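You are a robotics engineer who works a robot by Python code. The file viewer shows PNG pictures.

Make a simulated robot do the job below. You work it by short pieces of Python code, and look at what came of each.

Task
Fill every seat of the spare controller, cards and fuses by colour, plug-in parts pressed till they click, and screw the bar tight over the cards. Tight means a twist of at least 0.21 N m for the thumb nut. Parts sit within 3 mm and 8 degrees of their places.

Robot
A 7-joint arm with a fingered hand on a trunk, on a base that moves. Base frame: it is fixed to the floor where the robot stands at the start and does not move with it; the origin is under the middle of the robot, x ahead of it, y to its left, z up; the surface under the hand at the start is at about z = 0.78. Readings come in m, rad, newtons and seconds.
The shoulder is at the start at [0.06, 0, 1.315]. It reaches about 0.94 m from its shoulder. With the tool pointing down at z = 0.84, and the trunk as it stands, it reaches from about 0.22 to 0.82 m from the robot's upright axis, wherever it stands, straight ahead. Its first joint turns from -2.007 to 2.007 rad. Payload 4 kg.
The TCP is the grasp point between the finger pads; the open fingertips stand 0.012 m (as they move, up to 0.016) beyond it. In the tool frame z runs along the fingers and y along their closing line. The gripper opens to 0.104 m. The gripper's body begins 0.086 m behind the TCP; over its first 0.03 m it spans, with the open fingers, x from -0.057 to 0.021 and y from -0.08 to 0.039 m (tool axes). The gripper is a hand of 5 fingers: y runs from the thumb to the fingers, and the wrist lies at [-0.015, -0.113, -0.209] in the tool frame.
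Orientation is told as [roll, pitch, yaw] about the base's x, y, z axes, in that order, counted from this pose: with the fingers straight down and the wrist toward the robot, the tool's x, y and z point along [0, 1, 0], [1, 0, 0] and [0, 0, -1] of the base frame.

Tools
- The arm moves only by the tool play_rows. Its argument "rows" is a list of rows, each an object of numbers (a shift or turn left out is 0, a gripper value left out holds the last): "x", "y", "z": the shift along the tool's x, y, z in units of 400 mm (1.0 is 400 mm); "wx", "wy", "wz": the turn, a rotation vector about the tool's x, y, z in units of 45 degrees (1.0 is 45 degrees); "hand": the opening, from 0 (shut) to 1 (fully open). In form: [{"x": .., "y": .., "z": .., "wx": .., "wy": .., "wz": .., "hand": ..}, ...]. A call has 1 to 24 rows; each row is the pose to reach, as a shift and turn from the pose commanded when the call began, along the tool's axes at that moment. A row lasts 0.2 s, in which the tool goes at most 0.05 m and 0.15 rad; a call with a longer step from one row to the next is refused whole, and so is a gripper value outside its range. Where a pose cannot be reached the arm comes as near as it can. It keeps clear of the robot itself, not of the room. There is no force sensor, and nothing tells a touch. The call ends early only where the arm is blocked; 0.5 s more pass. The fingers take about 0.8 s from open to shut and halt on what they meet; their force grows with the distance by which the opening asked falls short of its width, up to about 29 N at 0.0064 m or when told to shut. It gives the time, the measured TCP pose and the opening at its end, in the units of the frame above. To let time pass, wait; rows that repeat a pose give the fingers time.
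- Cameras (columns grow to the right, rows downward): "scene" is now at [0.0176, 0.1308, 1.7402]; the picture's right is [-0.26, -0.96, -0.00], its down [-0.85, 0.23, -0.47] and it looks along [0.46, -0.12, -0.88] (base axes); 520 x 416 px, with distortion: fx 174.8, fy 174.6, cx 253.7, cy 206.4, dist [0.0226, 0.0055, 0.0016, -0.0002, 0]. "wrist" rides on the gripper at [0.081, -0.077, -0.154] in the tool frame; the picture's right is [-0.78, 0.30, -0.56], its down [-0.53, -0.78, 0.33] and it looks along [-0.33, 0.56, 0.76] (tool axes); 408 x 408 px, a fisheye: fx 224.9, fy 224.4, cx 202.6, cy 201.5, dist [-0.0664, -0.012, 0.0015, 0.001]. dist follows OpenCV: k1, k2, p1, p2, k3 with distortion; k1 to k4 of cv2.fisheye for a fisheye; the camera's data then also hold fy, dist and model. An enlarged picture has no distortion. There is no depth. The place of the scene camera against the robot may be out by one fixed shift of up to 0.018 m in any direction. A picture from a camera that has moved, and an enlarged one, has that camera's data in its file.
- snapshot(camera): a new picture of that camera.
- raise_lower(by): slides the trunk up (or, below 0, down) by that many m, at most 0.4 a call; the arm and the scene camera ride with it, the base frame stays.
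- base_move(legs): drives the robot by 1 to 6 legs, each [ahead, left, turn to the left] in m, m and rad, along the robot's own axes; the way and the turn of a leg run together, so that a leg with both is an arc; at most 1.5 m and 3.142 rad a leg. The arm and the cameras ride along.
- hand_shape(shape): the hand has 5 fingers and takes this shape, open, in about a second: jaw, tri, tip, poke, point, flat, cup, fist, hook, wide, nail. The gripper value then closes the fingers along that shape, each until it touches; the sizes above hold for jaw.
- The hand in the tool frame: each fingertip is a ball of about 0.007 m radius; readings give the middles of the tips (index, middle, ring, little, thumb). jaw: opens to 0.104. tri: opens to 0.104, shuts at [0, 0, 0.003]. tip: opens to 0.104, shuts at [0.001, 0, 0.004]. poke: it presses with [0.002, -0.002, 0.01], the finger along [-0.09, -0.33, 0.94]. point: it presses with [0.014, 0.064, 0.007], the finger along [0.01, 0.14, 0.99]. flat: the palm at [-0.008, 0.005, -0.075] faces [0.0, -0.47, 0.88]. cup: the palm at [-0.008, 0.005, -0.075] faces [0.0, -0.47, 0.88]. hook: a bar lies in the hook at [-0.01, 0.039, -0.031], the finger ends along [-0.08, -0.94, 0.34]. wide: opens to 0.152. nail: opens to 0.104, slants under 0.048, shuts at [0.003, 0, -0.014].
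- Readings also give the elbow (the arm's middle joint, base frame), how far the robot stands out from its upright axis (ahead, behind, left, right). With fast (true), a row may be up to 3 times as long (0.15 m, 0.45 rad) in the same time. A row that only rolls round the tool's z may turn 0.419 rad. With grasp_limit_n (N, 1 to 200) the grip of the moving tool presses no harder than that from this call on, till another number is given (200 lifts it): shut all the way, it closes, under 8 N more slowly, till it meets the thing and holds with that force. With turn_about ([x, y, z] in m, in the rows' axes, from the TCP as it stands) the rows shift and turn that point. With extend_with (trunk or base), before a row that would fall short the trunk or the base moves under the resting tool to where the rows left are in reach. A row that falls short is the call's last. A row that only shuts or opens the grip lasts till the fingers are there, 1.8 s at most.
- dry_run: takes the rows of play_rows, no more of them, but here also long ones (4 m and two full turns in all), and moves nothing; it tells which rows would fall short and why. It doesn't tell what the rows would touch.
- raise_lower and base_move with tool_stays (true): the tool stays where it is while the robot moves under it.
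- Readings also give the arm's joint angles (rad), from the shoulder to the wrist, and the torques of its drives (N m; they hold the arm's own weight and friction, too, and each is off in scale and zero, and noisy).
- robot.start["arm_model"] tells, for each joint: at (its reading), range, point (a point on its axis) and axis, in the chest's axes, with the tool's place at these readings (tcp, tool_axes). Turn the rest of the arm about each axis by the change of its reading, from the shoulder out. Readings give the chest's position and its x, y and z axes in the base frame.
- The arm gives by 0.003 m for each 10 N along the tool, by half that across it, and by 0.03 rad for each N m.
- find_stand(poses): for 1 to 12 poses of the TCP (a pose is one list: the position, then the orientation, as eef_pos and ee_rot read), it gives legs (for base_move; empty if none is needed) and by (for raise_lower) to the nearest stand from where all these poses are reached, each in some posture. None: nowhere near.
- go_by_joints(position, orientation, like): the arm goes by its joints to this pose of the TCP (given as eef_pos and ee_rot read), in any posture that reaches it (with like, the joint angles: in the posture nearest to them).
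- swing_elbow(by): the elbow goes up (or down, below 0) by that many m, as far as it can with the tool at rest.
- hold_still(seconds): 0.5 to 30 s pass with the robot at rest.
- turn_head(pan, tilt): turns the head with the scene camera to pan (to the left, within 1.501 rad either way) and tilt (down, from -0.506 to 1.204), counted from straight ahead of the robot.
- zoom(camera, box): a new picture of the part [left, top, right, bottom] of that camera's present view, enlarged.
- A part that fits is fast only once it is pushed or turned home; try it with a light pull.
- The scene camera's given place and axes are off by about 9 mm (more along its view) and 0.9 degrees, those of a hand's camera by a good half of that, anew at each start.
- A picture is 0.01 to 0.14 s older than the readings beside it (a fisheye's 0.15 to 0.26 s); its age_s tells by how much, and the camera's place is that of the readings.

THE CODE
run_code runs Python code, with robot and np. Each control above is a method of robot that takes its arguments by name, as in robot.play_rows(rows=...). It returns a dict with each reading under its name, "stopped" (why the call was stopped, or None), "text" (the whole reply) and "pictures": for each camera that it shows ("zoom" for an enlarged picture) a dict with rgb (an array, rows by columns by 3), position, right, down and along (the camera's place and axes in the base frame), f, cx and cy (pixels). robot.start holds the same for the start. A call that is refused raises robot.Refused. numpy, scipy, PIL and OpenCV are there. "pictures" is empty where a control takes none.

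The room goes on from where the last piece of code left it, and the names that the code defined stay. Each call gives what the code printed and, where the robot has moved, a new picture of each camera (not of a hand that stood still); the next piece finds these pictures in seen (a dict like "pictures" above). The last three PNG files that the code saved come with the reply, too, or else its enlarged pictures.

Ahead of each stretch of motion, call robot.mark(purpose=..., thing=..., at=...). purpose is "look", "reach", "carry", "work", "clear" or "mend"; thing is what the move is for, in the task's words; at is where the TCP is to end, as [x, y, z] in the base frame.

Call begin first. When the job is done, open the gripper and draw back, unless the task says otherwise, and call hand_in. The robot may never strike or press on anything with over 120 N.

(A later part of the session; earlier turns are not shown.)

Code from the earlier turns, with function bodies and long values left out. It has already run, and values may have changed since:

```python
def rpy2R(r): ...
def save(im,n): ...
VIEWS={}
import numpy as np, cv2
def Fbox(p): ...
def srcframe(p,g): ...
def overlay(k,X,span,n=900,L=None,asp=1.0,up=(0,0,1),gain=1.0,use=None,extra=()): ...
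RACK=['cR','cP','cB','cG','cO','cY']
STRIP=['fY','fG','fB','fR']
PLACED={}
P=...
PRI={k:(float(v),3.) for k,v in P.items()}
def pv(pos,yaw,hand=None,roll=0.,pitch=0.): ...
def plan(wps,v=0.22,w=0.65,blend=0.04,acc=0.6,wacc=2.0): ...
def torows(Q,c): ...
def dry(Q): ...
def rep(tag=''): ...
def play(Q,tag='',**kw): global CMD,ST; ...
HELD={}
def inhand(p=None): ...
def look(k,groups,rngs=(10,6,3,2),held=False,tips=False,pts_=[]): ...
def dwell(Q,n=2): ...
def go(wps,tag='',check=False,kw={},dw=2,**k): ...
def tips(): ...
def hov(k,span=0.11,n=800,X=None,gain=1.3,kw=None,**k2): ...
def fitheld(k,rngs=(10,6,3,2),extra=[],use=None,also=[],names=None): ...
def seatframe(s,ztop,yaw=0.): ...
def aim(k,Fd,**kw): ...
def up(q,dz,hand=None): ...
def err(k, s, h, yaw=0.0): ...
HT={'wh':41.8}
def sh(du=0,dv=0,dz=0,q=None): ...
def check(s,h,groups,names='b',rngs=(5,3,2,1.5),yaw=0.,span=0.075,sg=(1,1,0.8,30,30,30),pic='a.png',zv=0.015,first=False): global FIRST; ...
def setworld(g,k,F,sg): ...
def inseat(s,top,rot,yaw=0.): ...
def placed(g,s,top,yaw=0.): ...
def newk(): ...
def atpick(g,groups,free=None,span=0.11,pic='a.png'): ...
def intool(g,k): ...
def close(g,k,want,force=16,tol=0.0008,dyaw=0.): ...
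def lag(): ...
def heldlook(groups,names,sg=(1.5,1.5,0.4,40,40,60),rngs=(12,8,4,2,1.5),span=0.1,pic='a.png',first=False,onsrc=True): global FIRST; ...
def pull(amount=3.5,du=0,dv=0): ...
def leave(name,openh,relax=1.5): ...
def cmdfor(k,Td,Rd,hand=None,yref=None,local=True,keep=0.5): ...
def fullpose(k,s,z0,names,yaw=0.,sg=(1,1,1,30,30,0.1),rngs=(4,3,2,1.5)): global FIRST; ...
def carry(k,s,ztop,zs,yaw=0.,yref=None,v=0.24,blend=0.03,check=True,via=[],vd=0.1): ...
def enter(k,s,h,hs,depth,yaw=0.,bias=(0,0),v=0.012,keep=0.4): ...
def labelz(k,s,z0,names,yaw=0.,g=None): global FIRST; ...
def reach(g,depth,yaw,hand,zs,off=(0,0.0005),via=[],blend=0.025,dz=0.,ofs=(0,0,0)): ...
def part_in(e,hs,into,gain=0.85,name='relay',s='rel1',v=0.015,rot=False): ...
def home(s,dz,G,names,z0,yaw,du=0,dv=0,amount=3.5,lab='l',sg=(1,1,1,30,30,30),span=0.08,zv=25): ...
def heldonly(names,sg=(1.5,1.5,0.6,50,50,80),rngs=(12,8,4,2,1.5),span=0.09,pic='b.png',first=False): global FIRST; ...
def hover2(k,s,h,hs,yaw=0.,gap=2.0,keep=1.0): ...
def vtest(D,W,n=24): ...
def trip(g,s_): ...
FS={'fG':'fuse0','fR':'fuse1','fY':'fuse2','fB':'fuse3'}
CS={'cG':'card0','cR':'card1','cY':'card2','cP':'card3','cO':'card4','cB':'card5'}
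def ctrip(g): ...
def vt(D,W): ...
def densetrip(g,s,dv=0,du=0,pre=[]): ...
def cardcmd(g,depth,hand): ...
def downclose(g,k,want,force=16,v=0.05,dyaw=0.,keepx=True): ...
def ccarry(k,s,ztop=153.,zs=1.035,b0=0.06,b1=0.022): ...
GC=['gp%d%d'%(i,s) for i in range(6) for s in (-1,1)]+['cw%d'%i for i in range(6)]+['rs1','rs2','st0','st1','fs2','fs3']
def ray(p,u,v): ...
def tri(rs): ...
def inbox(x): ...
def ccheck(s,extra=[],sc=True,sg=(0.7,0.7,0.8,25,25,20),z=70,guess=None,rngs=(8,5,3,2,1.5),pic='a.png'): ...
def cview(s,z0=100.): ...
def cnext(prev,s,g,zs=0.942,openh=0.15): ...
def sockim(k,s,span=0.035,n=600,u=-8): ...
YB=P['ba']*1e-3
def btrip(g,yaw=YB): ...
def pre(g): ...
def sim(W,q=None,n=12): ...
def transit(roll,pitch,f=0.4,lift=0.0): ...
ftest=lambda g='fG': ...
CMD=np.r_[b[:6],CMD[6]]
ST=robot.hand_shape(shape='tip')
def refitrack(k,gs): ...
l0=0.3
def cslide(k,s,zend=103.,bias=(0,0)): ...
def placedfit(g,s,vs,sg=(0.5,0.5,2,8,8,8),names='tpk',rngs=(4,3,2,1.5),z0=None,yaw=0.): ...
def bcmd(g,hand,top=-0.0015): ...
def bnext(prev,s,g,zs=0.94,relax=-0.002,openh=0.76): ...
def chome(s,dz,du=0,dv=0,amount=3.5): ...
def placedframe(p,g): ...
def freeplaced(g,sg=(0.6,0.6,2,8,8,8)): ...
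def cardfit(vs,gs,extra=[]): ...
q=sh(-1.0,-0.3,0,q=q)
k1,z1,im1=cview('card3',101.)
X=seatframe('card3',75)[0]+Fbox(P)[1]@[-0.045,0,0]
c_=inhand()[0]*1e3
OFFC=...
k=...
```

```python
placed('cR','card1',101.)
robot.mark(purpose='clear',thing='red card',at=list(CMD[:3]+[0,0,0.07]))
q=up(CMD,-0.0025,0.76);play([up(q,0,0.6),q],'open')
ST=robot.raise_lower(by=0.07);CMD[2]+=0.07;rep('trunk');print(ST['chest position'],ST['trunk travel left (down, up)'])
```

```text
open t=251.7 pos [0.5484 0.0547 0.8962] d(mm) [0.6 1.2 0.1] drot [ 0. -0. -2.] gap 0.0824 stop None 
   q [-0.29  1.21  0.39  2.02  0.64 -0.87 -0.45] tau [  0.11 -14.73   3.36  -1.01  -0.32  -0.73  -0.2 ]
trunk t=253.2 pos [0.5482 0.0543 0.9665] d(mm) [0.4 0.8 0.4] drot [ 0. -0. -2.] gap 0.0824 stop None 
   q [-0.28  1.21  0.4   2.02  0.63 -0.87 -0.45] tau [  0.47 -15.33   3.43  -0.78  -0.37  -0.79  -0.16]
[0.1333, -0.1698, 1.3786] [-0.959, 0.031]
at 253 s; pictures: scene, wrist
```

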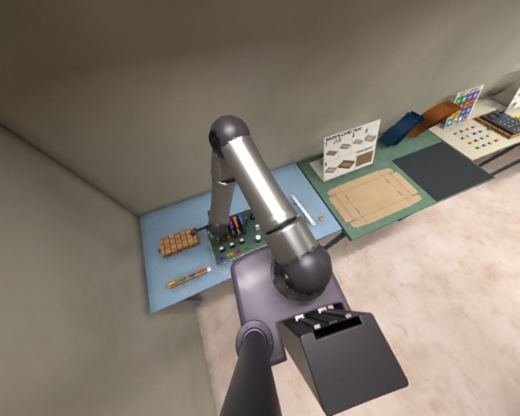

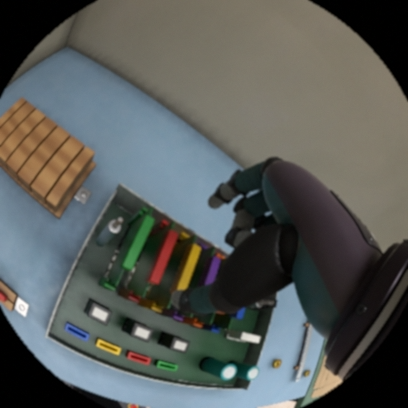

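```python
kc=newk();look(kc,GC+[g+'@' for g in CS],rngs=(8,5,3,2))
ch=np.array(ST['chest position'])
FNAME={'fG':'green fuse','fR':'red fuse','fY':'yellow fuse','fB':'blue fuse'}
OFFS=np.array([-0.0005,-0.0008,0.0002])
def fcmd(g,hand=0.24,top=-0.0035):
    F=srcframe(P,g);return pv(F[0]+[0,0,top]+rpy2R([0,0,YB])@[0,0.0008,0]+OFFS,YB,hand)
q=fcmd('fR');robot.mark(purpose='reach',thing='red fuse',at=list(q[:3]))
m=CMD+(q-CMD)*0.5;m[2]=0.955;m[6]=0.45;b=up(q,0.05)
Q=plan([m,b,q],v=[0.22,0.22,0.09],blend=[0.06,0.025]);t=dry(Q);print(t[:100])
for g in FS: print(g,robot.dry_run(rows=torows(np.array([m,b]+densetrip(g,FS[g],-8,-5)),CMD))['text'].split('\n')[0][:150])
if t.startswith('every'):
    play(dwell(Q),'to fR');tips()
    k=atpick('fR',['strip']+STRIP+['wl','wf','fs3','rs2'],span=0.09)
```

```text
w104 n=1475/1562 med=0.49
w104_e0=1.04(0.16)  w104_e1=0.41(0.11)  w104_e2=-1.17(0.19)  w104_e3=0.15(0.83)  w104_e4=-0.16(1.05)  w104_e5=0.59(0.50)
every row is in reach
fingertips at the last pose, as now bent (base frame): [[0.416, 0.207, 0.815],
fG every row is in reach
fR every row is in reach
fY every row is in reach
fB every row is in reach
to fR t=255.7 pos [0.3714 0.1998 0.8185] d(mm) [ 2.1 -0.8 -1.1] drot [ 1.  2. -0.] gap 0.0254 stop None 
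   q [-0.83  1.73  0.54  1.58  0.88 -1.14 -0.34] tau [ -0.09 -15.     4.64  -0.03  -0.35  -0.68  -0.21]
   tips [[-0.7, 19.0, 3.7], [-8.4, -3.8, -46.5], [0.2, -20.3, 3.0]] gap 0.0254 t 255.7
w105 n=256/257 med=0.77
w105_e0=-0.99(0.06)  w105_e1=0.29(0.04)  w105_e2=0.74(0.13)  w105_e3=-0.72(1.02)  w105_e4=-0.38(0.94)  w105_e5=1.64(0.56)
w105 part top in tool [ 1.3 -1.4 -3.6] yaw err 0.002 true-cmd [ 1.2 -0.4 -0.3]
at 256 s; pictures: scene, wrist, a.png
```

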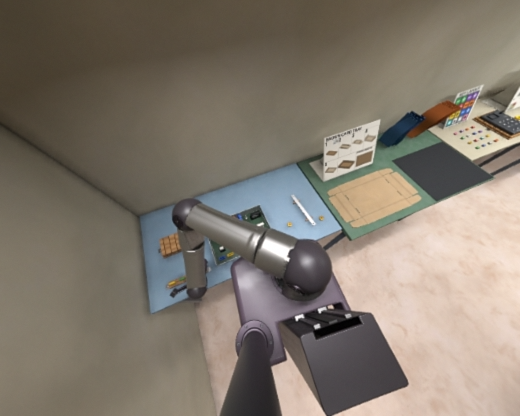

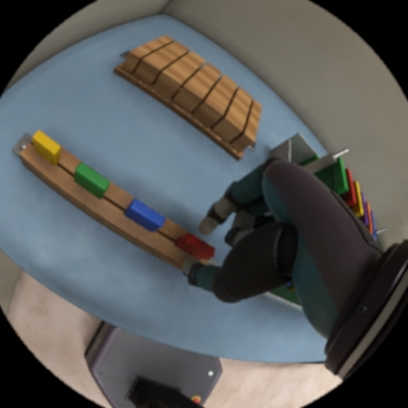

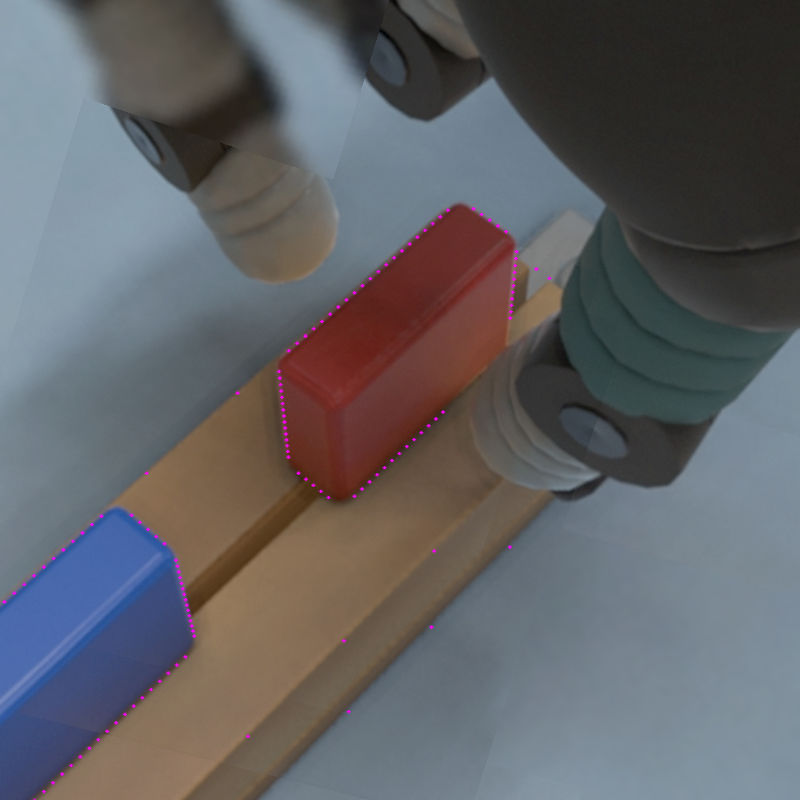

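```python
GF=['fs0','fs1','fs2','fs3','rs0','rs1','rs2','rel1@','rel2@','rel3@']+['gp%d-1'%i for i in range(6)]
def fcarry(k,s,ztop,zs=0.88):
    robot.mark(purpose='carry',thing=FNAME[HELD['g']],at=list(seatframe(s,31)[0]))
    q=aim(k,seatframe(s,ztop,0.),local=False,yref=YB);q[:3]+=OFFC
    a=CMD.copy();a[2]=zs;b=q.copy();b[2]=zs
    Q=plan([up(CMD,0.014),a,b,q],v=[0.06,0.15,0.22,0.09],blend=[0.003,0.03,0.03],w=0.72);t=dry(Q)
    if not t.startswith('every row'): print(t);raise RuntimeError('reach')
    play(dwell(Q),'carry');tips()
close('fR',k,(0.0,-0.8,-3.5),force=16,tol=0.0008)
k=heldlook(['strip']+STRIP,'b',sg=(1,1,0.5,30,30,40),span=0.08,pic='b.png')
c_=inhand()[0]*1e3
if abs(c_[0])<3 and -6<c_[2]<-1:
    OFFC=np.array([-0.0008,0.0,0.])
    fcarry(k,'fuse1',56.)
    k=check('fuse1',33,GF,names='b',rngs=(10,6,3,2,1.5),span=0.07,zv=0.025)
```

```text
shift [1.3 0.  0. ]
grip t=257.5 pos [0.3687 0.2018 0.818 ] d(mm) [-0.4 -0.  -1.6] drot [-1.  2. -0.] gap 0.0071 stop None 
   q [-0.83  1.73  0.55  1.57  0.88 -1.14 -0.34] tau [ -0.19 -15.87   5.64  -0.76  -0.67  -0.78  -0.14]
   tips [[6.2, 8.4, 4.1], [-9.2, -3.7, -52.5], [1.3, -8.5, 2.3]] gap 0.0071 t 257.5
w106 n=141/142 med=0.58
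w106_e0=1.22(0.10)  w106_e1=0.91(0.05)  w106_e2=0.06(0.21)  w106_e3=-0.22(1.25)  w106_e4=0.65(1.31)  w106_e5=0.81(0.71)
w106 n=40/40 med=0.27
h_0=0.20(0.22)  h_1=1.53(0.23)  h_2=-0.35(0.45)  h_3=31.57(12.27)  h_4=-22.95(16.27)  h_5=-12.83(10.96)
w106 inhand [-0.6  0.2 -5.1]
carry t=260.0 pos [ 0.4184 -0.0162  0.8455] d(mm) [ 1.2 -1.4 -1.6] drot [-5. -1. -2.] gap 0.0063 stop None 
   q [-0.48  1.69  0.19  2.04  0.36 -1.29  0.06] tau [ -0.13 -12.44   1.5    3.75   0.01  -0.79  -0.24]
   tips [[2.4, 9.4, 4.3], [-7.8, -2.0, -59.3], [1.0, -8.9, 2.0]] gap 0.0063 t 260.0
w107 n=788/813 med=0.40
w107_e0=0.42(0.08)  w107_e1=0.69(0.06)  w107_e2=1.45(0.15)  w107_e3=0.44(1.00)  w107_e4=-0.89(1.25)  w107_e5=-0.39(0.59)
w107 n=42/42 med=0.23
h_0=0.85(0.26)  h_1=0.37(0.28)  h_2=-0.06(0.55)  h_3=23.04(10.35)  h_4=2.07(12.77)  h_5=-30.00(9.29)
ERR top [ 1.1   0.5  56.34] foot [ 0.37  0.36 23.35] rot [-4. 22. 30.]
at 260 s; pictures: scene, wrist, b.png, a.png
```

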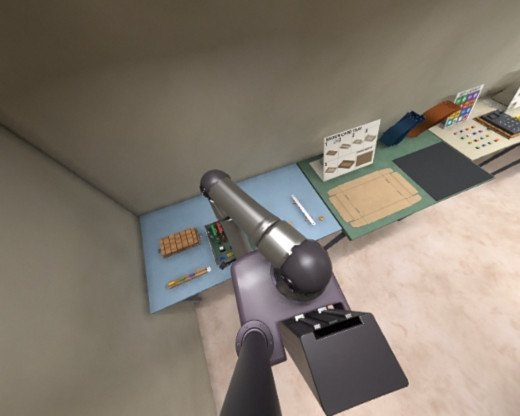

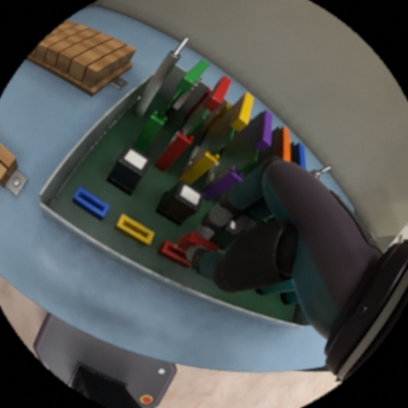

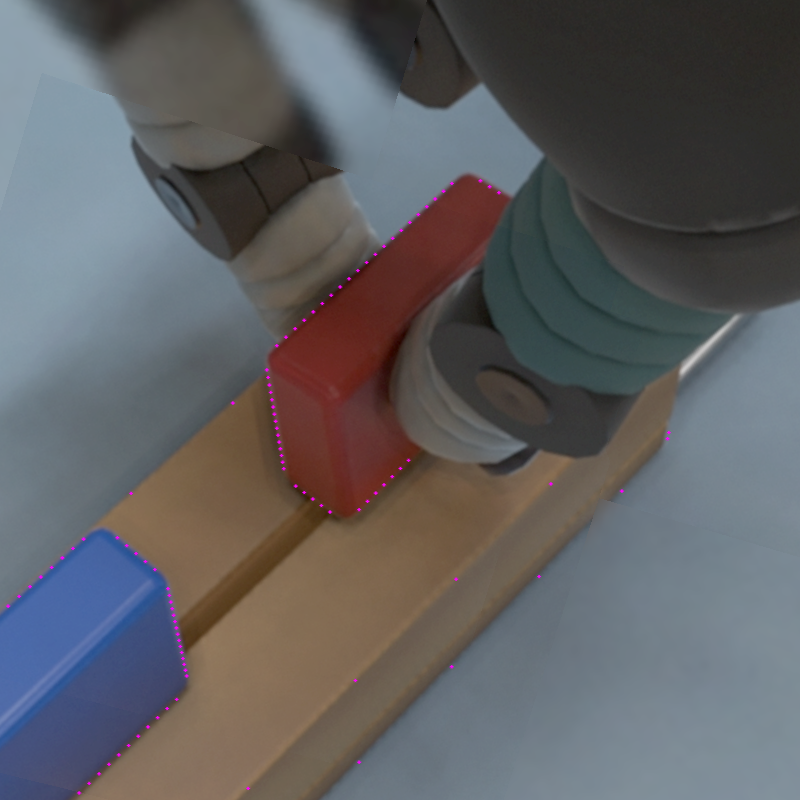

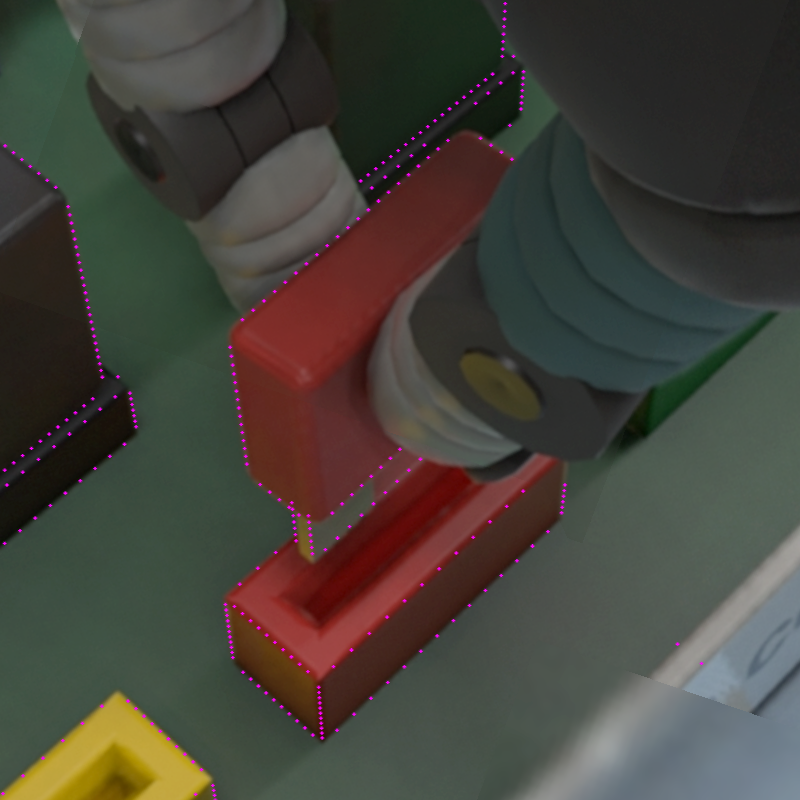

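```python
PRI['fu_h']=(33.,2.);PRI['fu_fv']=(24.,1.5);PRI['fu_fu']=(2.,0.4)
fitheld(k,rngs=(4,3,2,1.5),extra=['fu_h','fu_fv','fu_fu'],names='bf');e=err(k,'fuse1',P['fu_h'])
save(hov(k,0.045,800,X=seatframe('fuse1',25)[0]+Fbox(P)[1]@[0,0.005,0],gain=2.0),'a.png')
```

```text
w107 n=62/63 med=0.23
h_0=0.83(0.26)  h_1=0.37(0.28)  h_2=-0.04(0.56)  h_3=25.79(9.73)  h_4=1.45(12.31)  h_5=-26.88(8.91)  fu_h=33.70(0.65)  fu_fv=23.80(0.48)  fu_fu=1.83(0.22)
ERR top [ 1.12  0.5  56.32] foot [ 0.28  0.33 22.63] rot [-5. 25. 26.]
at 260 s; pictures: a.png
```

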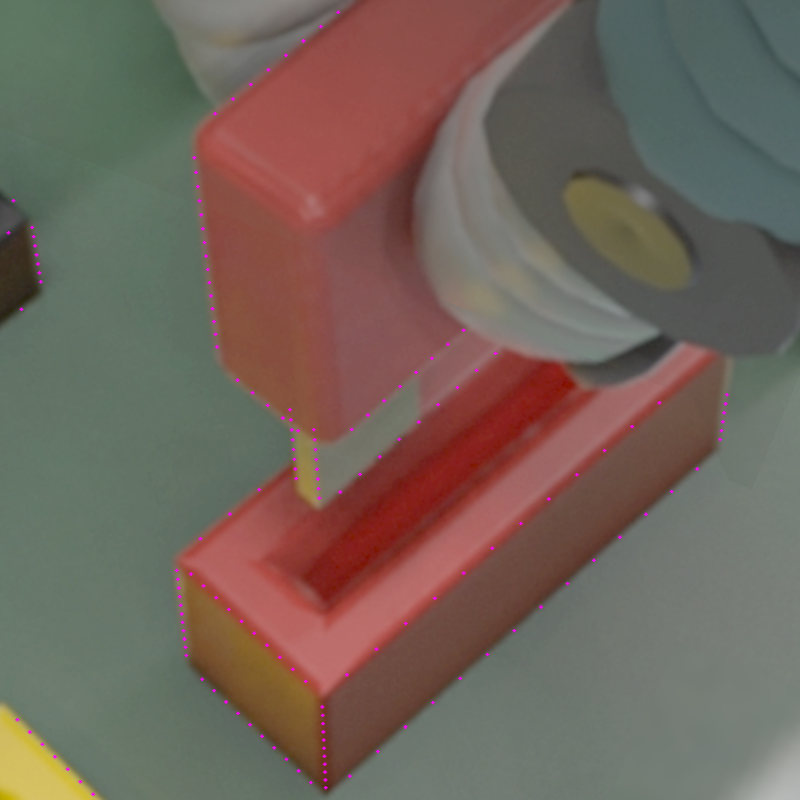

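```python
HT['fuse']=33.7
def fenter(k,s,zend=42.,bias=(0,0)):
    robot.mark(purpose='work',thing=FNAME[HELD['g']],at=list(seatframe(s,31)[0]))
    qa=sh(bias[0],bias[1],0,q=aim(k,seatframe(s,50.5)));A=lambda z:sh(0,0,z-50.5,q=qa)
    go([qa,A(zend)],'enter',v=[0.015,0.015],blend=0.001,w=0.12,dw=2);print('lag',round(lag(),1),'cmd z',CMD[2]);tips()
fenter(k,'fuse1')
k=check('fuse1',33.7,GF,names='bf',rngs=(6,3,2,1.5),span=0.06,zv=0.015)
```

```text
enter t=261.5 pos [ 0.4163 -0.0153  0.8348] d(mm) [-0.4  0.5  1.9] drot [-4.  1. -1.] gap 0.0063 stop None 
   q [-0.48  1.74  0.2   2.    0.38 -1.32  0.07] tau [  0.   -11.32   2.04   4.15  -0.19  -0.28  -0.21]
lag 1.9 cmd z 0.8329028502417417
   tips [[2.4, 9.4, 4.3], [-7.8, -2.0, -59.3], [1.0, -8.9, 2.0]] gap 0.0063 t 261.5
w108 n=748/771 med=0.40
w108_e0=1.05(0.08)  w108_e1=-0.18(0.05)  w108_e2=-0.84(0.14)  w108_e3=0.07(0.96)  w108_e4=-0.06(1.22)  w108_e5=0.23(0.59)
w108 n=50/50 med=0.19
h_0=0.11(0.26)  h_1=0.06(0.28)  h_2=-0.29(0.54)  h_3=-9.26(9.43)  h_4=-5.68(11.10)  h_5=6.37(8.62)
ERR top [ 0.18  0.43 43.33] foot [0.48 0.24 9.64] rot [-6. -9. -6.]
at 262 s; pictures: scene, wrist, a.png
```

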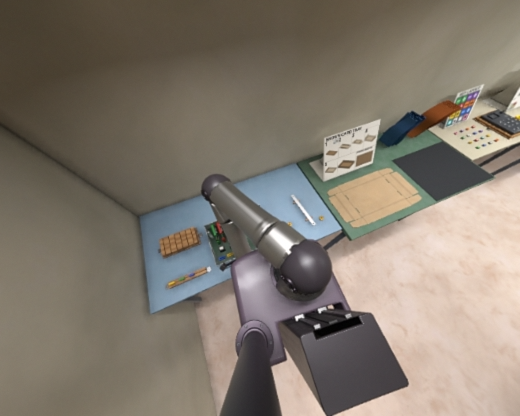

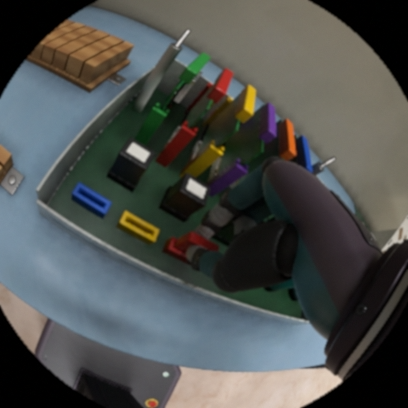

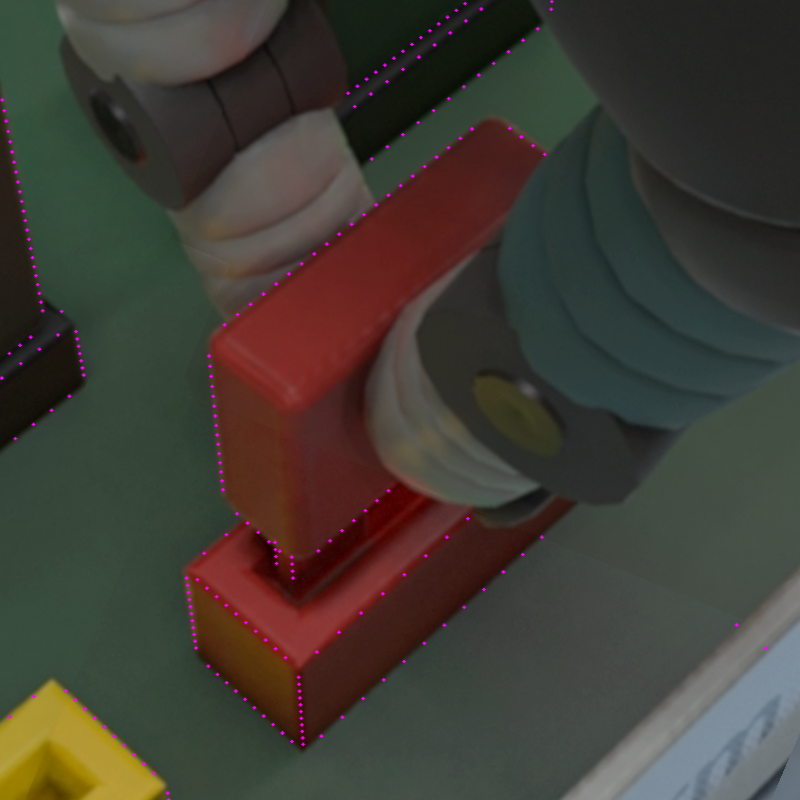

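```python
l0=0.0
def fhome(s,dz,du=0,dv=0,amount=2.5):
    go([sh(du,dv,-dz*0.6),sh(du,dv,-dz)],'press',v=0.018,dw=3,blend=0.001);print('lag',round(lag()-l0,1));tips()
    out=[]
    for i in (0,1):
        k=newk();look(k,GF,held=True,rngs=(8,5,3,2))
        setworld(HELD['g'],k,inseat(s,[0,0,35.5],[0,0,0]),(0.7,0.7,2.5,30,30,30));fitheld(k,rngs=(8,4,2,1.5),names='b');err(k,s,33.7)
        z=labelz(k,s,35.5,'b');print('inhand',np.round(inhand()[0]*1e3,1),'true-cmd',np.round((VIEWS[k]['T'][0]-CMD[:3])*1e3,1))
        out.append(hov(k,0.055,750,X=seatframe(s,24)[0],gain=2.0))
        if i==0: pull(amount,-du*0.7,-dv*0.7);tips()
    save(np.hstack(out),'a.png');return k
k=fhome('fuse1',17,-0.7,-0.4)
```

```text
press t=263.2 pos [ 0.417  -0.0158  0.8223] d(mm) [0.9 0.4 6.4] drot [-3. -4. -1.] gap 0.0065 stop None 
   q [-0.49  1.77  0.2   1.96  0.37 -1.32  0.08] tau [ 0.   -7.28  1.08  2.4   0.02  1.79 -0.44]
lag 6.4
   tips [[2.4, 9.4, 4.3], [-7.8, -2.0, -59.3], [0.0, -7.9, 1.7]] gap 0.0065 t 263.2
w109 n=753/778 med=0.44
w109_e0=0.65(0.08)  w109_e1=0.39(0.05)  w109_e2=0.12(0.14)  w109_e3=-0.07(0.95)  w109_e4=-0.78(1.21)  w109_e5=1.44(0.56)
w109 n=42/43 med=0.25
h_0=0.61(0.30)  h_1=-0.30(0.31)  h_2=0.52(0.62)  h_3=5.30(11.79)  h_4=-3.66(13.27)  h_5=-7.29(9.28)
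ERR top [-0.18  0.68 34.98] foot [-0.36  0.55  1.28] rot [-4.  5.  7.]
w109 n=41/42 med=1.22
w109 z if centred 34.59
inhand [ 0.5  0.6 -8.4] true-cmd [1.7 1.  6.9]
pull t=264.3 pos [ 0.4173 -0.016   0.8257] d(mm) [ 0.8 -0.1 -0.6] drot [-7.  3. -3.] gap 0.0063 stop None 
   q [-0.49  1.76  0.2   1.98  0.37 -1.32  0.07] tau [ -0.2  -11.75   2.09   4.78  -0.14  -0.77  -0.21]
lag -0.6
   tips [[2.4, 9.4, 4.3], [-7.8, -2.0, -59.3], [-0.1, -8.4, 1.9]] gap 0.0063 t 264.3
w110 n=747/771 med=0.46
w110_e0=0.35(0.08)  w110_e1=0.37(0.05)  w110_e2=-0.87(0.14)  w110_e3=-0.30(0.96)  w110_e4=-0.56(1.22)  w110_e5=-0.79(0.56)
w110 n=42/43 med=0.18
h_0=0.52(0.31)  h_1=-0.38(0.33)  h_2=0.47(0.67)  h_3=6.49(11.18)  h_4=2.56(13.82)  h_5=-4.91(9.39)
ERR top [-0.27  0.52 35.02] foot [-0.48  0.61  1.32] rot [3. 6. 5.]
w110 n=42/43 med=0.57
w110 z if centred 34.45
inhand [ 0.3  0.3 -6.2] true-cmd [ 1.4  0.7 -1.3]
at 264 s; pictures: scene, wrist, a.png
```

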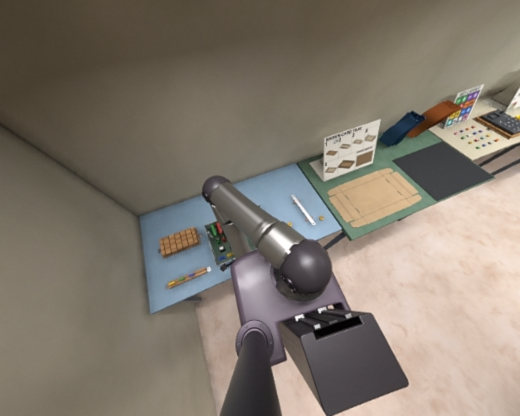

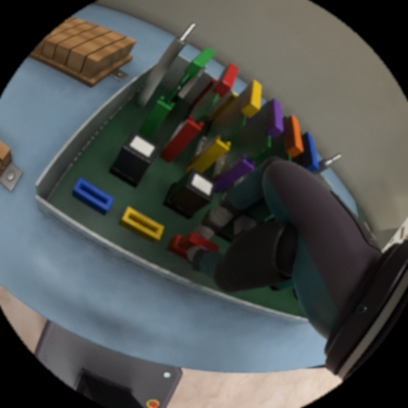

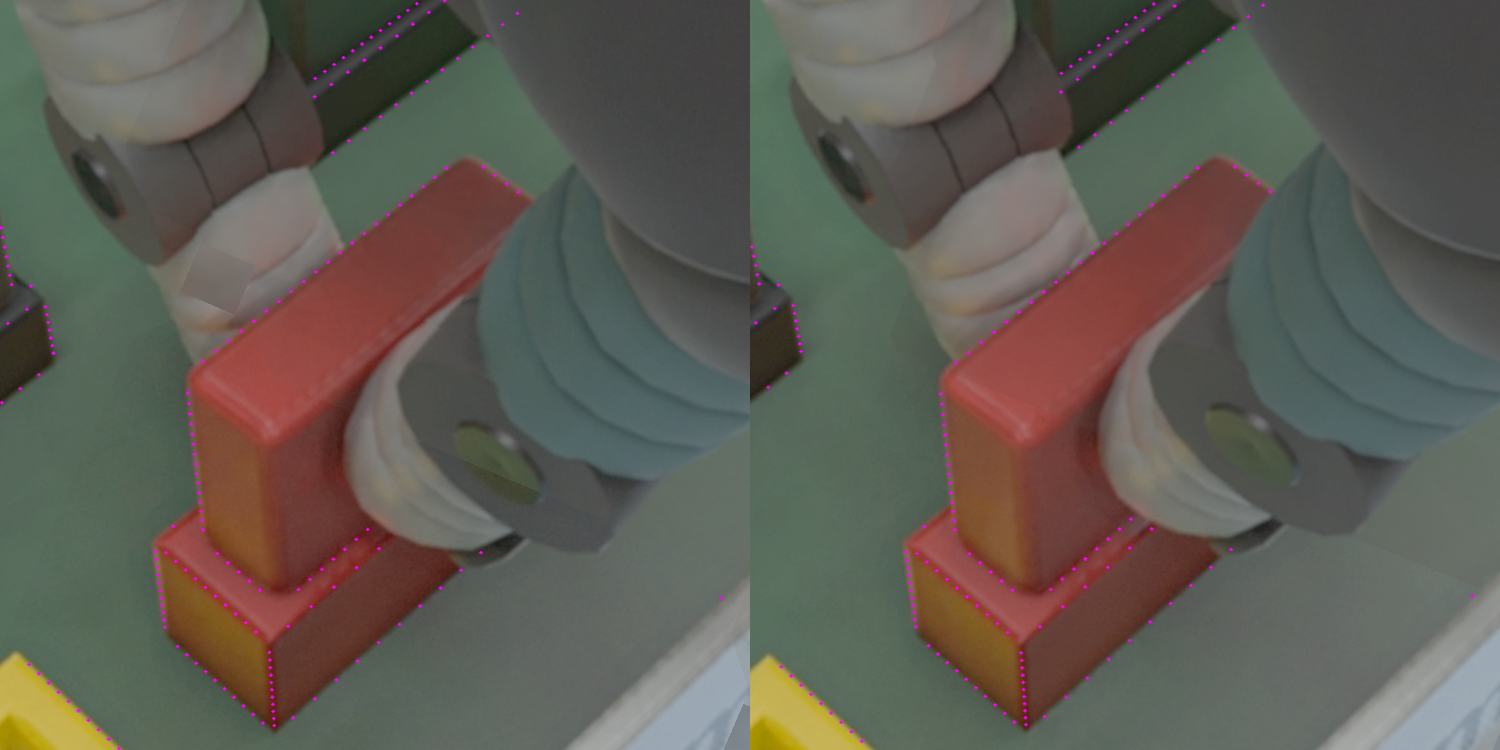

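```python
play(dwell([sh(0,0,1.3),sh(0,0,2.5)],2),'pull');print('lag',lag());tips()
k=newk();look(k,GF,held=True,rngs=(8,5,3,2))
setworld(HELD['g'],k,inseat('fuse1',[0,0,35.],[0,0,0]),(0.7,0.7,2.5,30,30,30));fitheld(k,rngs=(8,4,2,1.5),names='b');err(k,'fuse1',33.7)
z=labelz(k,'fuse1',35.,'b');print('inhand',np.round(inhand()[0]*1e3,1),'true-cmd',np.round((VIEWS[k]['T'][0]-CMD[:3])*1e3,1))
save(hov(k,0.055,750,X=seatframe('fuse1',24)[0],gain=2.0),'a.png')
```

```text
pull t=265.2 pos [ 0.4166 -0.0147  0.8266] d(mm) [ 0.1  1.2 -2.2] drot [-3.  2.  3.] gap 0.0054 stop None 
   q [-0.49  1.76  0.2   1.98  0.37 -1.32  0.07] tau [ -0.29 -13.54   2.71   5.48  -0.27  -1.43  -0.14]
lag -2.1999999999999797
   tips [[2.4, 9.4, 4.3], [-7.8, -2.0, -59.3], [-0.1, -8.4, 1.9]] gap 0.0054 t 265.2
w111 n=755/780 med=0.40
w111_e0=0.81(0.08)  w111_e1=-0.86(0.05)  w111_e2=-0.70(0.14)  w111_e3=-0.51(0.96)  w111_e4=-0.70(1.22)  w111_e5=-0.66(0.56)
w111 n=43/43 med=0.18
h_0=0.40(0.32)  h_1=-0.32(0.34)  h_2=0.11(0.70)  h_3=4.65(11.13)  h_4=4.50(14.43)  h_5=-4.99(9.78)
ERR top [-0.26  0.37 34.88] foot [-0.41  0.52  1.18] rot [4. 4. 5.]
w111 n=41/43 med=0.35
w111 z if centred 34.34
inhand [ 0.   0.4 -5.3] true-cmd [ 1.1  0.7 -3. ]
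at 265 s; pictures: scene, wrist, a.png
```

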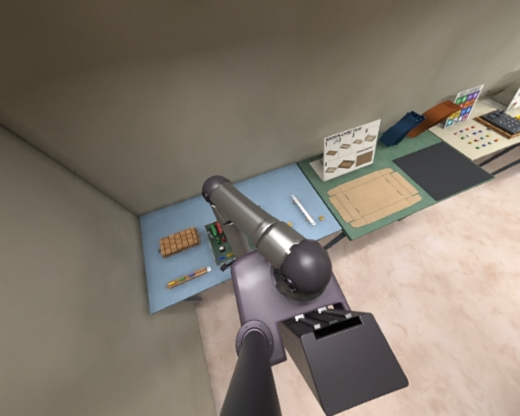

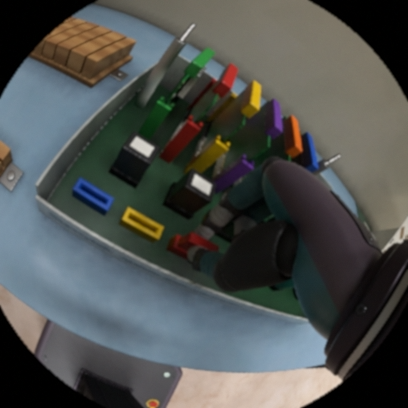

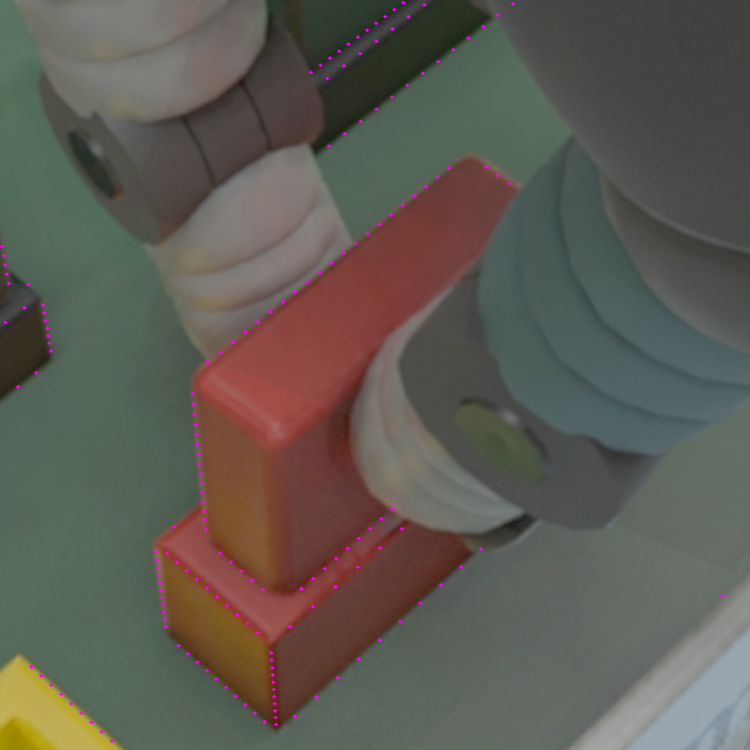

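```python
OFFS=np.array([-0.0008,0.0002,0.0006])
def fnext(prev,s,g,zs=0.86,relax=-0.0022):
    placed(prev,s,34.8)
    robot.mark(purpose='clear',thing=FNAME[prev],at=list(CMD[:3]+[0,0,0.035]))
    q=up(CMD,relax,0.125);play([up(q,0,0.06),q],'open')
    q=fcmd(g,0.24,-0.003);robot.mark(purpose='reach',thing=FNAME[g],at=list(q[:3]))
    a=CMD.copy();a[2]=zs;b=q.copy();b[2]=zs
    Q=plan([a,b,q],v=[0.14,0.24,0.09],w=0.72,blend=[0.02,0.024]);t=dry(Q)
    if not t.startswith('every'): print(t);raise RuntimeError
    play(dwell(Q),'to '+g);tips()
    return atpick(g,['strip']+STRIP,span=0.09,pic=None)
def fpick(k,g,s):
    c=intool(g,k)*1e3
    if abs(c[0])>4 or abs(c[1]+0.5)>3.5 or abs(c[2]+3)>3: raise RuntimeError('off')
    close(g,k,(0.5,-0.2,-3.0),force=16,tol=0.001)
    k=heldlook(['strip']+STRIP,'b',sg=(1,1,0.5,30,30,40),span=0.08,pic='b.png')
    c_=inhand()[0]*1e3
    if abs(c_[0])>3.5 or not -6.5<c_[2]<-1: raise RuntimeError('grip')
    fcarry(k,s,54.,zs=0.878)
    return check(s,33.7,GF,names='bf',rngs=(10,6,3,2,1.5),span=0.07,zv=0.025)
k=fnext('fR','fuse1','fB')
OFFC=np.array([-0.0013,0.0003,0.])
k=fpick(k,'fB','fuse3')
```

```text
open t=266.6 pos [ 0.4168 -0.0152  0.8277] d(mm) [0.3 0.7 1.1] drot [-3.  2.  3.] gap 0.0116 stop None 
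   q [-0.48  1.76  0.2   1.98  0.37 -1.32  0.07] tau [  0.07 -12.62   1.48   3.88  -0.07  -0.84  -0.21]
to fB t=269.1 pos [0.3632 0.2524 0.8194] d(mm) [ 0.4  1.3 -1.1] drot [-2.  3.  1.] gap 0.0247 stop None 
   q [-0.88  1.76  0.62  1.43  0.96 -1.15 -0.47] tau [  0.12 -15.97   5.04  -0.66  -0.45  -0.67  -0.18]
   tips [[0.2, 19.0, 4.3], [-7.9, -4.7, -46.7], [0.7, -20.6, 2.6]] gap 0.0247 t 269.1
w112 n=187/188 med=0.64
w112_e0=0.22(0.07)  w112_e1=-0.50(0.04)  w112_e2=0.27(0.15)  w112_e3=-0.58(1.22)  w112_e4=0.55(1.33)  w112_e5=1.79(0.78)
w112 part top in tool [-0.8 -0.9 -2.7] yaw err 0.002 true-cmd [ 0.8  0.6 -0.3]
shift [-1.3  0.   0. ]
grip t=271.1 pos [0.364  0.2508 0.8202] d(mm) [ 1.   1.  -0.3] drot [-0.  1.  1.] gap 0.0042 stop None 
   q [-0.87  1.76  0.64  1.43  0.94 -1.16 -0.47] tau [ -0.2  -15.77   5.79   0.74  -0.25  -0.44  -0.24]
   tips [[1.0, 7.8, 3.5], [-8.4, -3.4, -55.1], [0.4, -11.1, 1.9]] gap 0.0042 t 271.1
w113 n=101/101 med=0.51
w113_e0=0.44(0.11)  w113_e1=-0.51(0.06)  w113_e2=-0.41(0.23)  w113_e3=-0.20(1.36)  w113_e4=0.23(1.37)  w113_e5=0.13(1.00)
w113 n=42/42 med=0.20
h_0=-0.50(0.22)  h_1=-0.05(0.22)  h_2=-0.11(0.46)  h_3=-15.72(8.52)  h_4=-24.22(15.09)  h_5=-8.98(9.95)
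w113 inhand [ 0.4 -1.7 -3.5]
carry t=273.5 pos [0.4059 0.0799 0.8486] d(mm) [-0.7  0.1  1.9] drot [-2.  5.  3.] gap 0.0039 stop None 
   q [-0.55  1.64  0.4   1.93  0.58 -1.19 -0.15] tau [  0.07 -13.5    3.32   2.08  -0.23  -0.71  -0.25]
   tips [[1.0, 7.8, 3.5], [-7.8, -2.2, -59.4], [0.4, -11.1, 1.9]] gap 0.0039 t 273.5
w114 n=216/228 med=0.58
w114_e0=-0.11(0.11)  w114_e1=0.54(0.08)  w114_e2=-0.25(0.20)  w114_e3=0.31(1.14)  w114_e4=-0.70(1.32)  w114_e5=-0.49(0.77)
w114 n=60/61 med=0.41
h_0=0.17(0.27)  h_1=-0.45(0.29)  h_2=-0.31(0.58)  h_3=7.53(5.68)  h_4=-34.16(8.40)  h_5=-4.59(8.41)
ERR top [-2.06  1.21 55.83] foot [-2.38  0.01 22.16] rot [-36.  10.   8.]
at 273 s; pictures: scene, wrist, b.png, a.png
```

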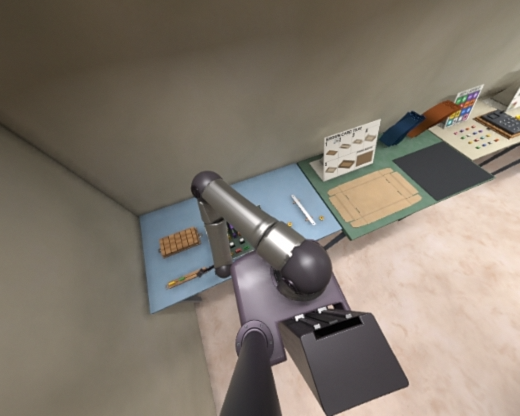

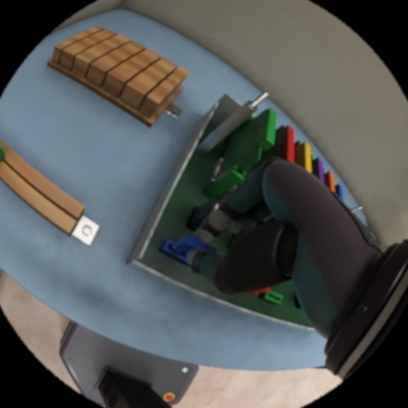

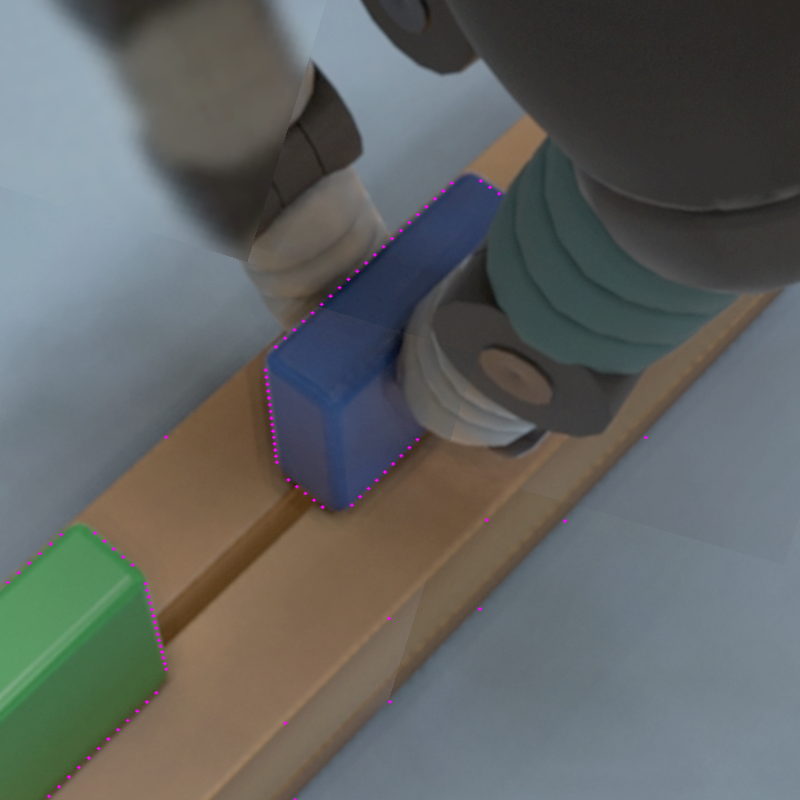

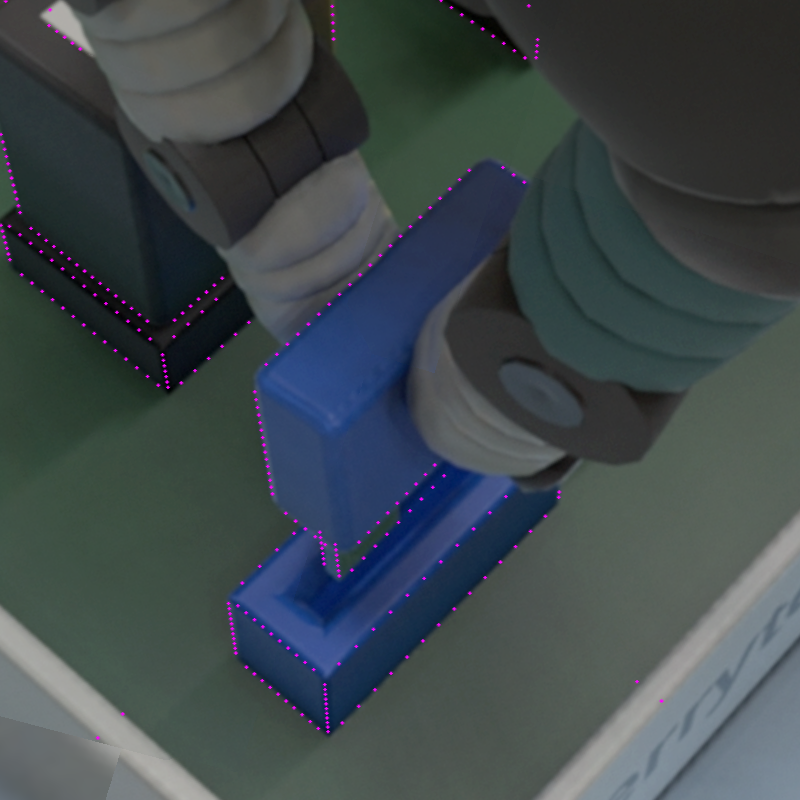

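```python
fenter(k,'fuse3',zend=43.,bias=(-0.6,0))
k=check('fuse3',33.7,GF,names='bf',rngs=(6,3,2,1.5),span=0.06,zv=0.015)
```

```text
enter t=274.9 pos [0.4079 0.0788 0.8364] d(mm) [ 0.2 -0.1  1.8] drot [-0. -1.  1.] gap 0.0039 stop None 
   q [-0.55  1.69  0.39  1.9   0.52 -1.21 -0.1 ] tau [  0.02 -12.72   3.29   2.41  -0.22  -0.28  -0.23]
lag 1.8 cmd z 0.834573293866573
   tips [[1.0, 7.8, 3.5], [-7.8, -2.2, -59.4], [0.4, -11.1, 1.9]] gap 0.0039 t 274.9
w115 n=190/209 med=0.56
w115_e0=0.45(0.11)  w115_e1=0.35(0.08)  w115_e2=-0.80(0.20)  w115_e3=-0.04(1.23)  w115_e4=-0.28(1.35)  w115_e5=1.08(0.87)
w115 n=46/48 med=0.24
h_0=-0.03(0.27)  h_1=0.02(0.28)  h_2=-0.34(0.59)  h_3=-3.96(8.93)  h_4=4.06(10.95)  h_5=6.48(8.82)
ERR top [-0.04  0.16 43.65] foot [0.2  0.35 9.95] rot [ 6. -7. -9.]
at 275 s; pictures: scene, wrist, a.png
```

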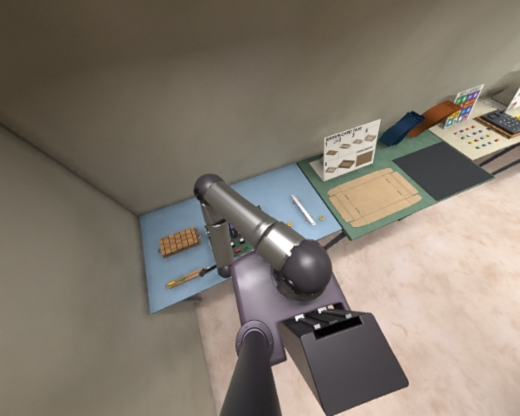

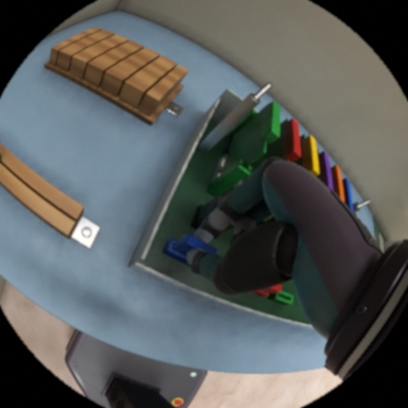

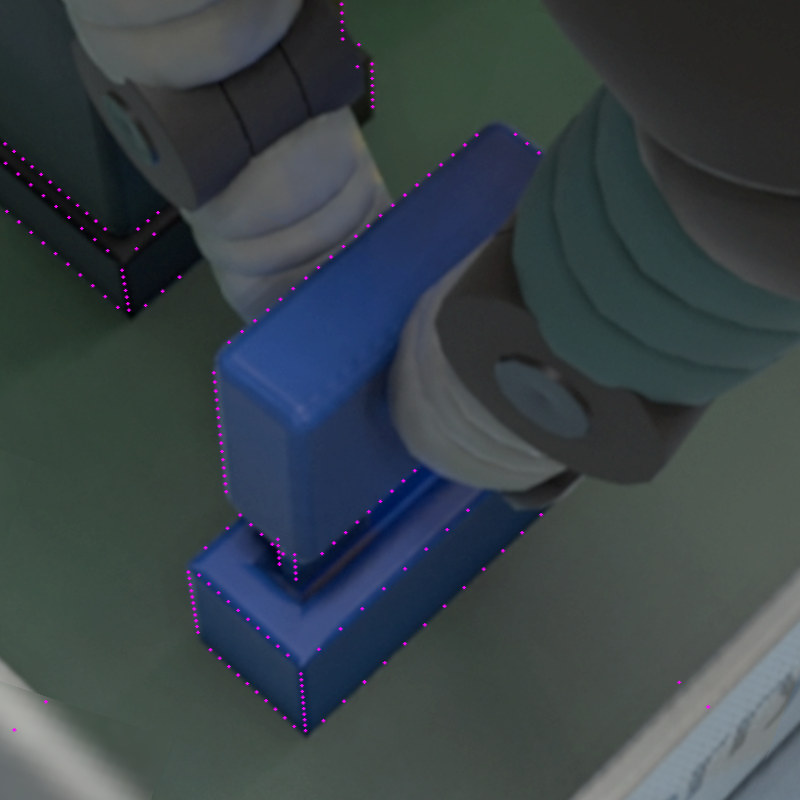

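```python
k=fhome('fuse3',18,-0.6,-0.4,amount=4.5)
```

```text
press t=276.8 pos [0.4087 0.0797 0.8245] d(mm) [1.5 1.3 7.9] drot [ 4. -6.  1.] gap 0.0045 stop None 
   q [-0.55  1.72  0.38  1.86  0.51 -1.2  -0.1 ] tau [ 0.09 -8.15  0.81  1.49  0.2   1.36 -0.4 ]
lag 7.9
   tips [[1.0, 7.8, 3.5], [-7.8, -2.2, -59.4], [0.4, -11.1, 1.9]] gap 0.0045 t 276.8
w116 n=173/180 med=0.51
w116_e0=-0.26(0.13)  w116_e1=0.13(0.08)  w116_e2=-0.43(0.20)  w116_e3=0.30(1.24)  w116_e4=-0.07(1.36)  w116_e5=0.25(0.88)
w116 n=42/42 med=0.34
h_0=0.71(0.33)  h_1=-0.10(0.34)  h_2=0.62(0.72)  h_3=14.78(12.18)  h_4=-3.16(14.17)  h_5=0.85(10.80)
ERR top [ 0.07  0.79 34.96] foot [-0.43  0.69  1.26] rot [-3. 15.  0.]
w116 n=41/42 med=1.16
w116 z if centred 34.03
inhand [ 1.3 -2.4 -6.9] true-cmd [1.5 1.4 7.6]
pull t=278.0 pos [0.4077 0.0779 0.8293] d(mm) [ 0.1 -0.9 -1.2] drot [ 1. -2. -1.] gap 0.0034 stop None 
   q [-0.55  1.7   0.38  1.88  0.52 -1.2  -0.1 ] tau [ -0.45 -15.47   5.31   4.39  -0.3   -1.3   -0.19]
lag -1.2
   tips [[1.0, 7.8, 3.5], [-7.8, -2.2, -59.4], [0.3, -11.6, 2.8]] gap 0.0034 t 278.0
w117 n=180/192 med=0.59
w117_e0=0.49(0.12)  w117_e1=0.74(0.09)  w117_e2=-1.43(0.20)  w117_e3=0.29(1.25)  w117_e4=-0.08(1.36)  w117_e5=0.09(0.92)
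w117 n=42/43 med=0.25
h_0=0.17(0.38)  h_1=-0.41(0.44)  h_2=0.11(0.95)  h_3=13.30(10.53)  h_4=29.46(13.75)  h_5=-5.37(10.37)
ERR top [-0.32 -0.05 35.45] foot [-0.74  0.95  1.76] rot [30. 13.  6.]
w117 n=40/43 med=1.05
w117 z if centred 34.07
inhand [ 1.2 -2.3 -3.7] true-cmd [ 0.8  0.1 -2.6]
at 278 s; pictures: scene, wrist, a.png
```

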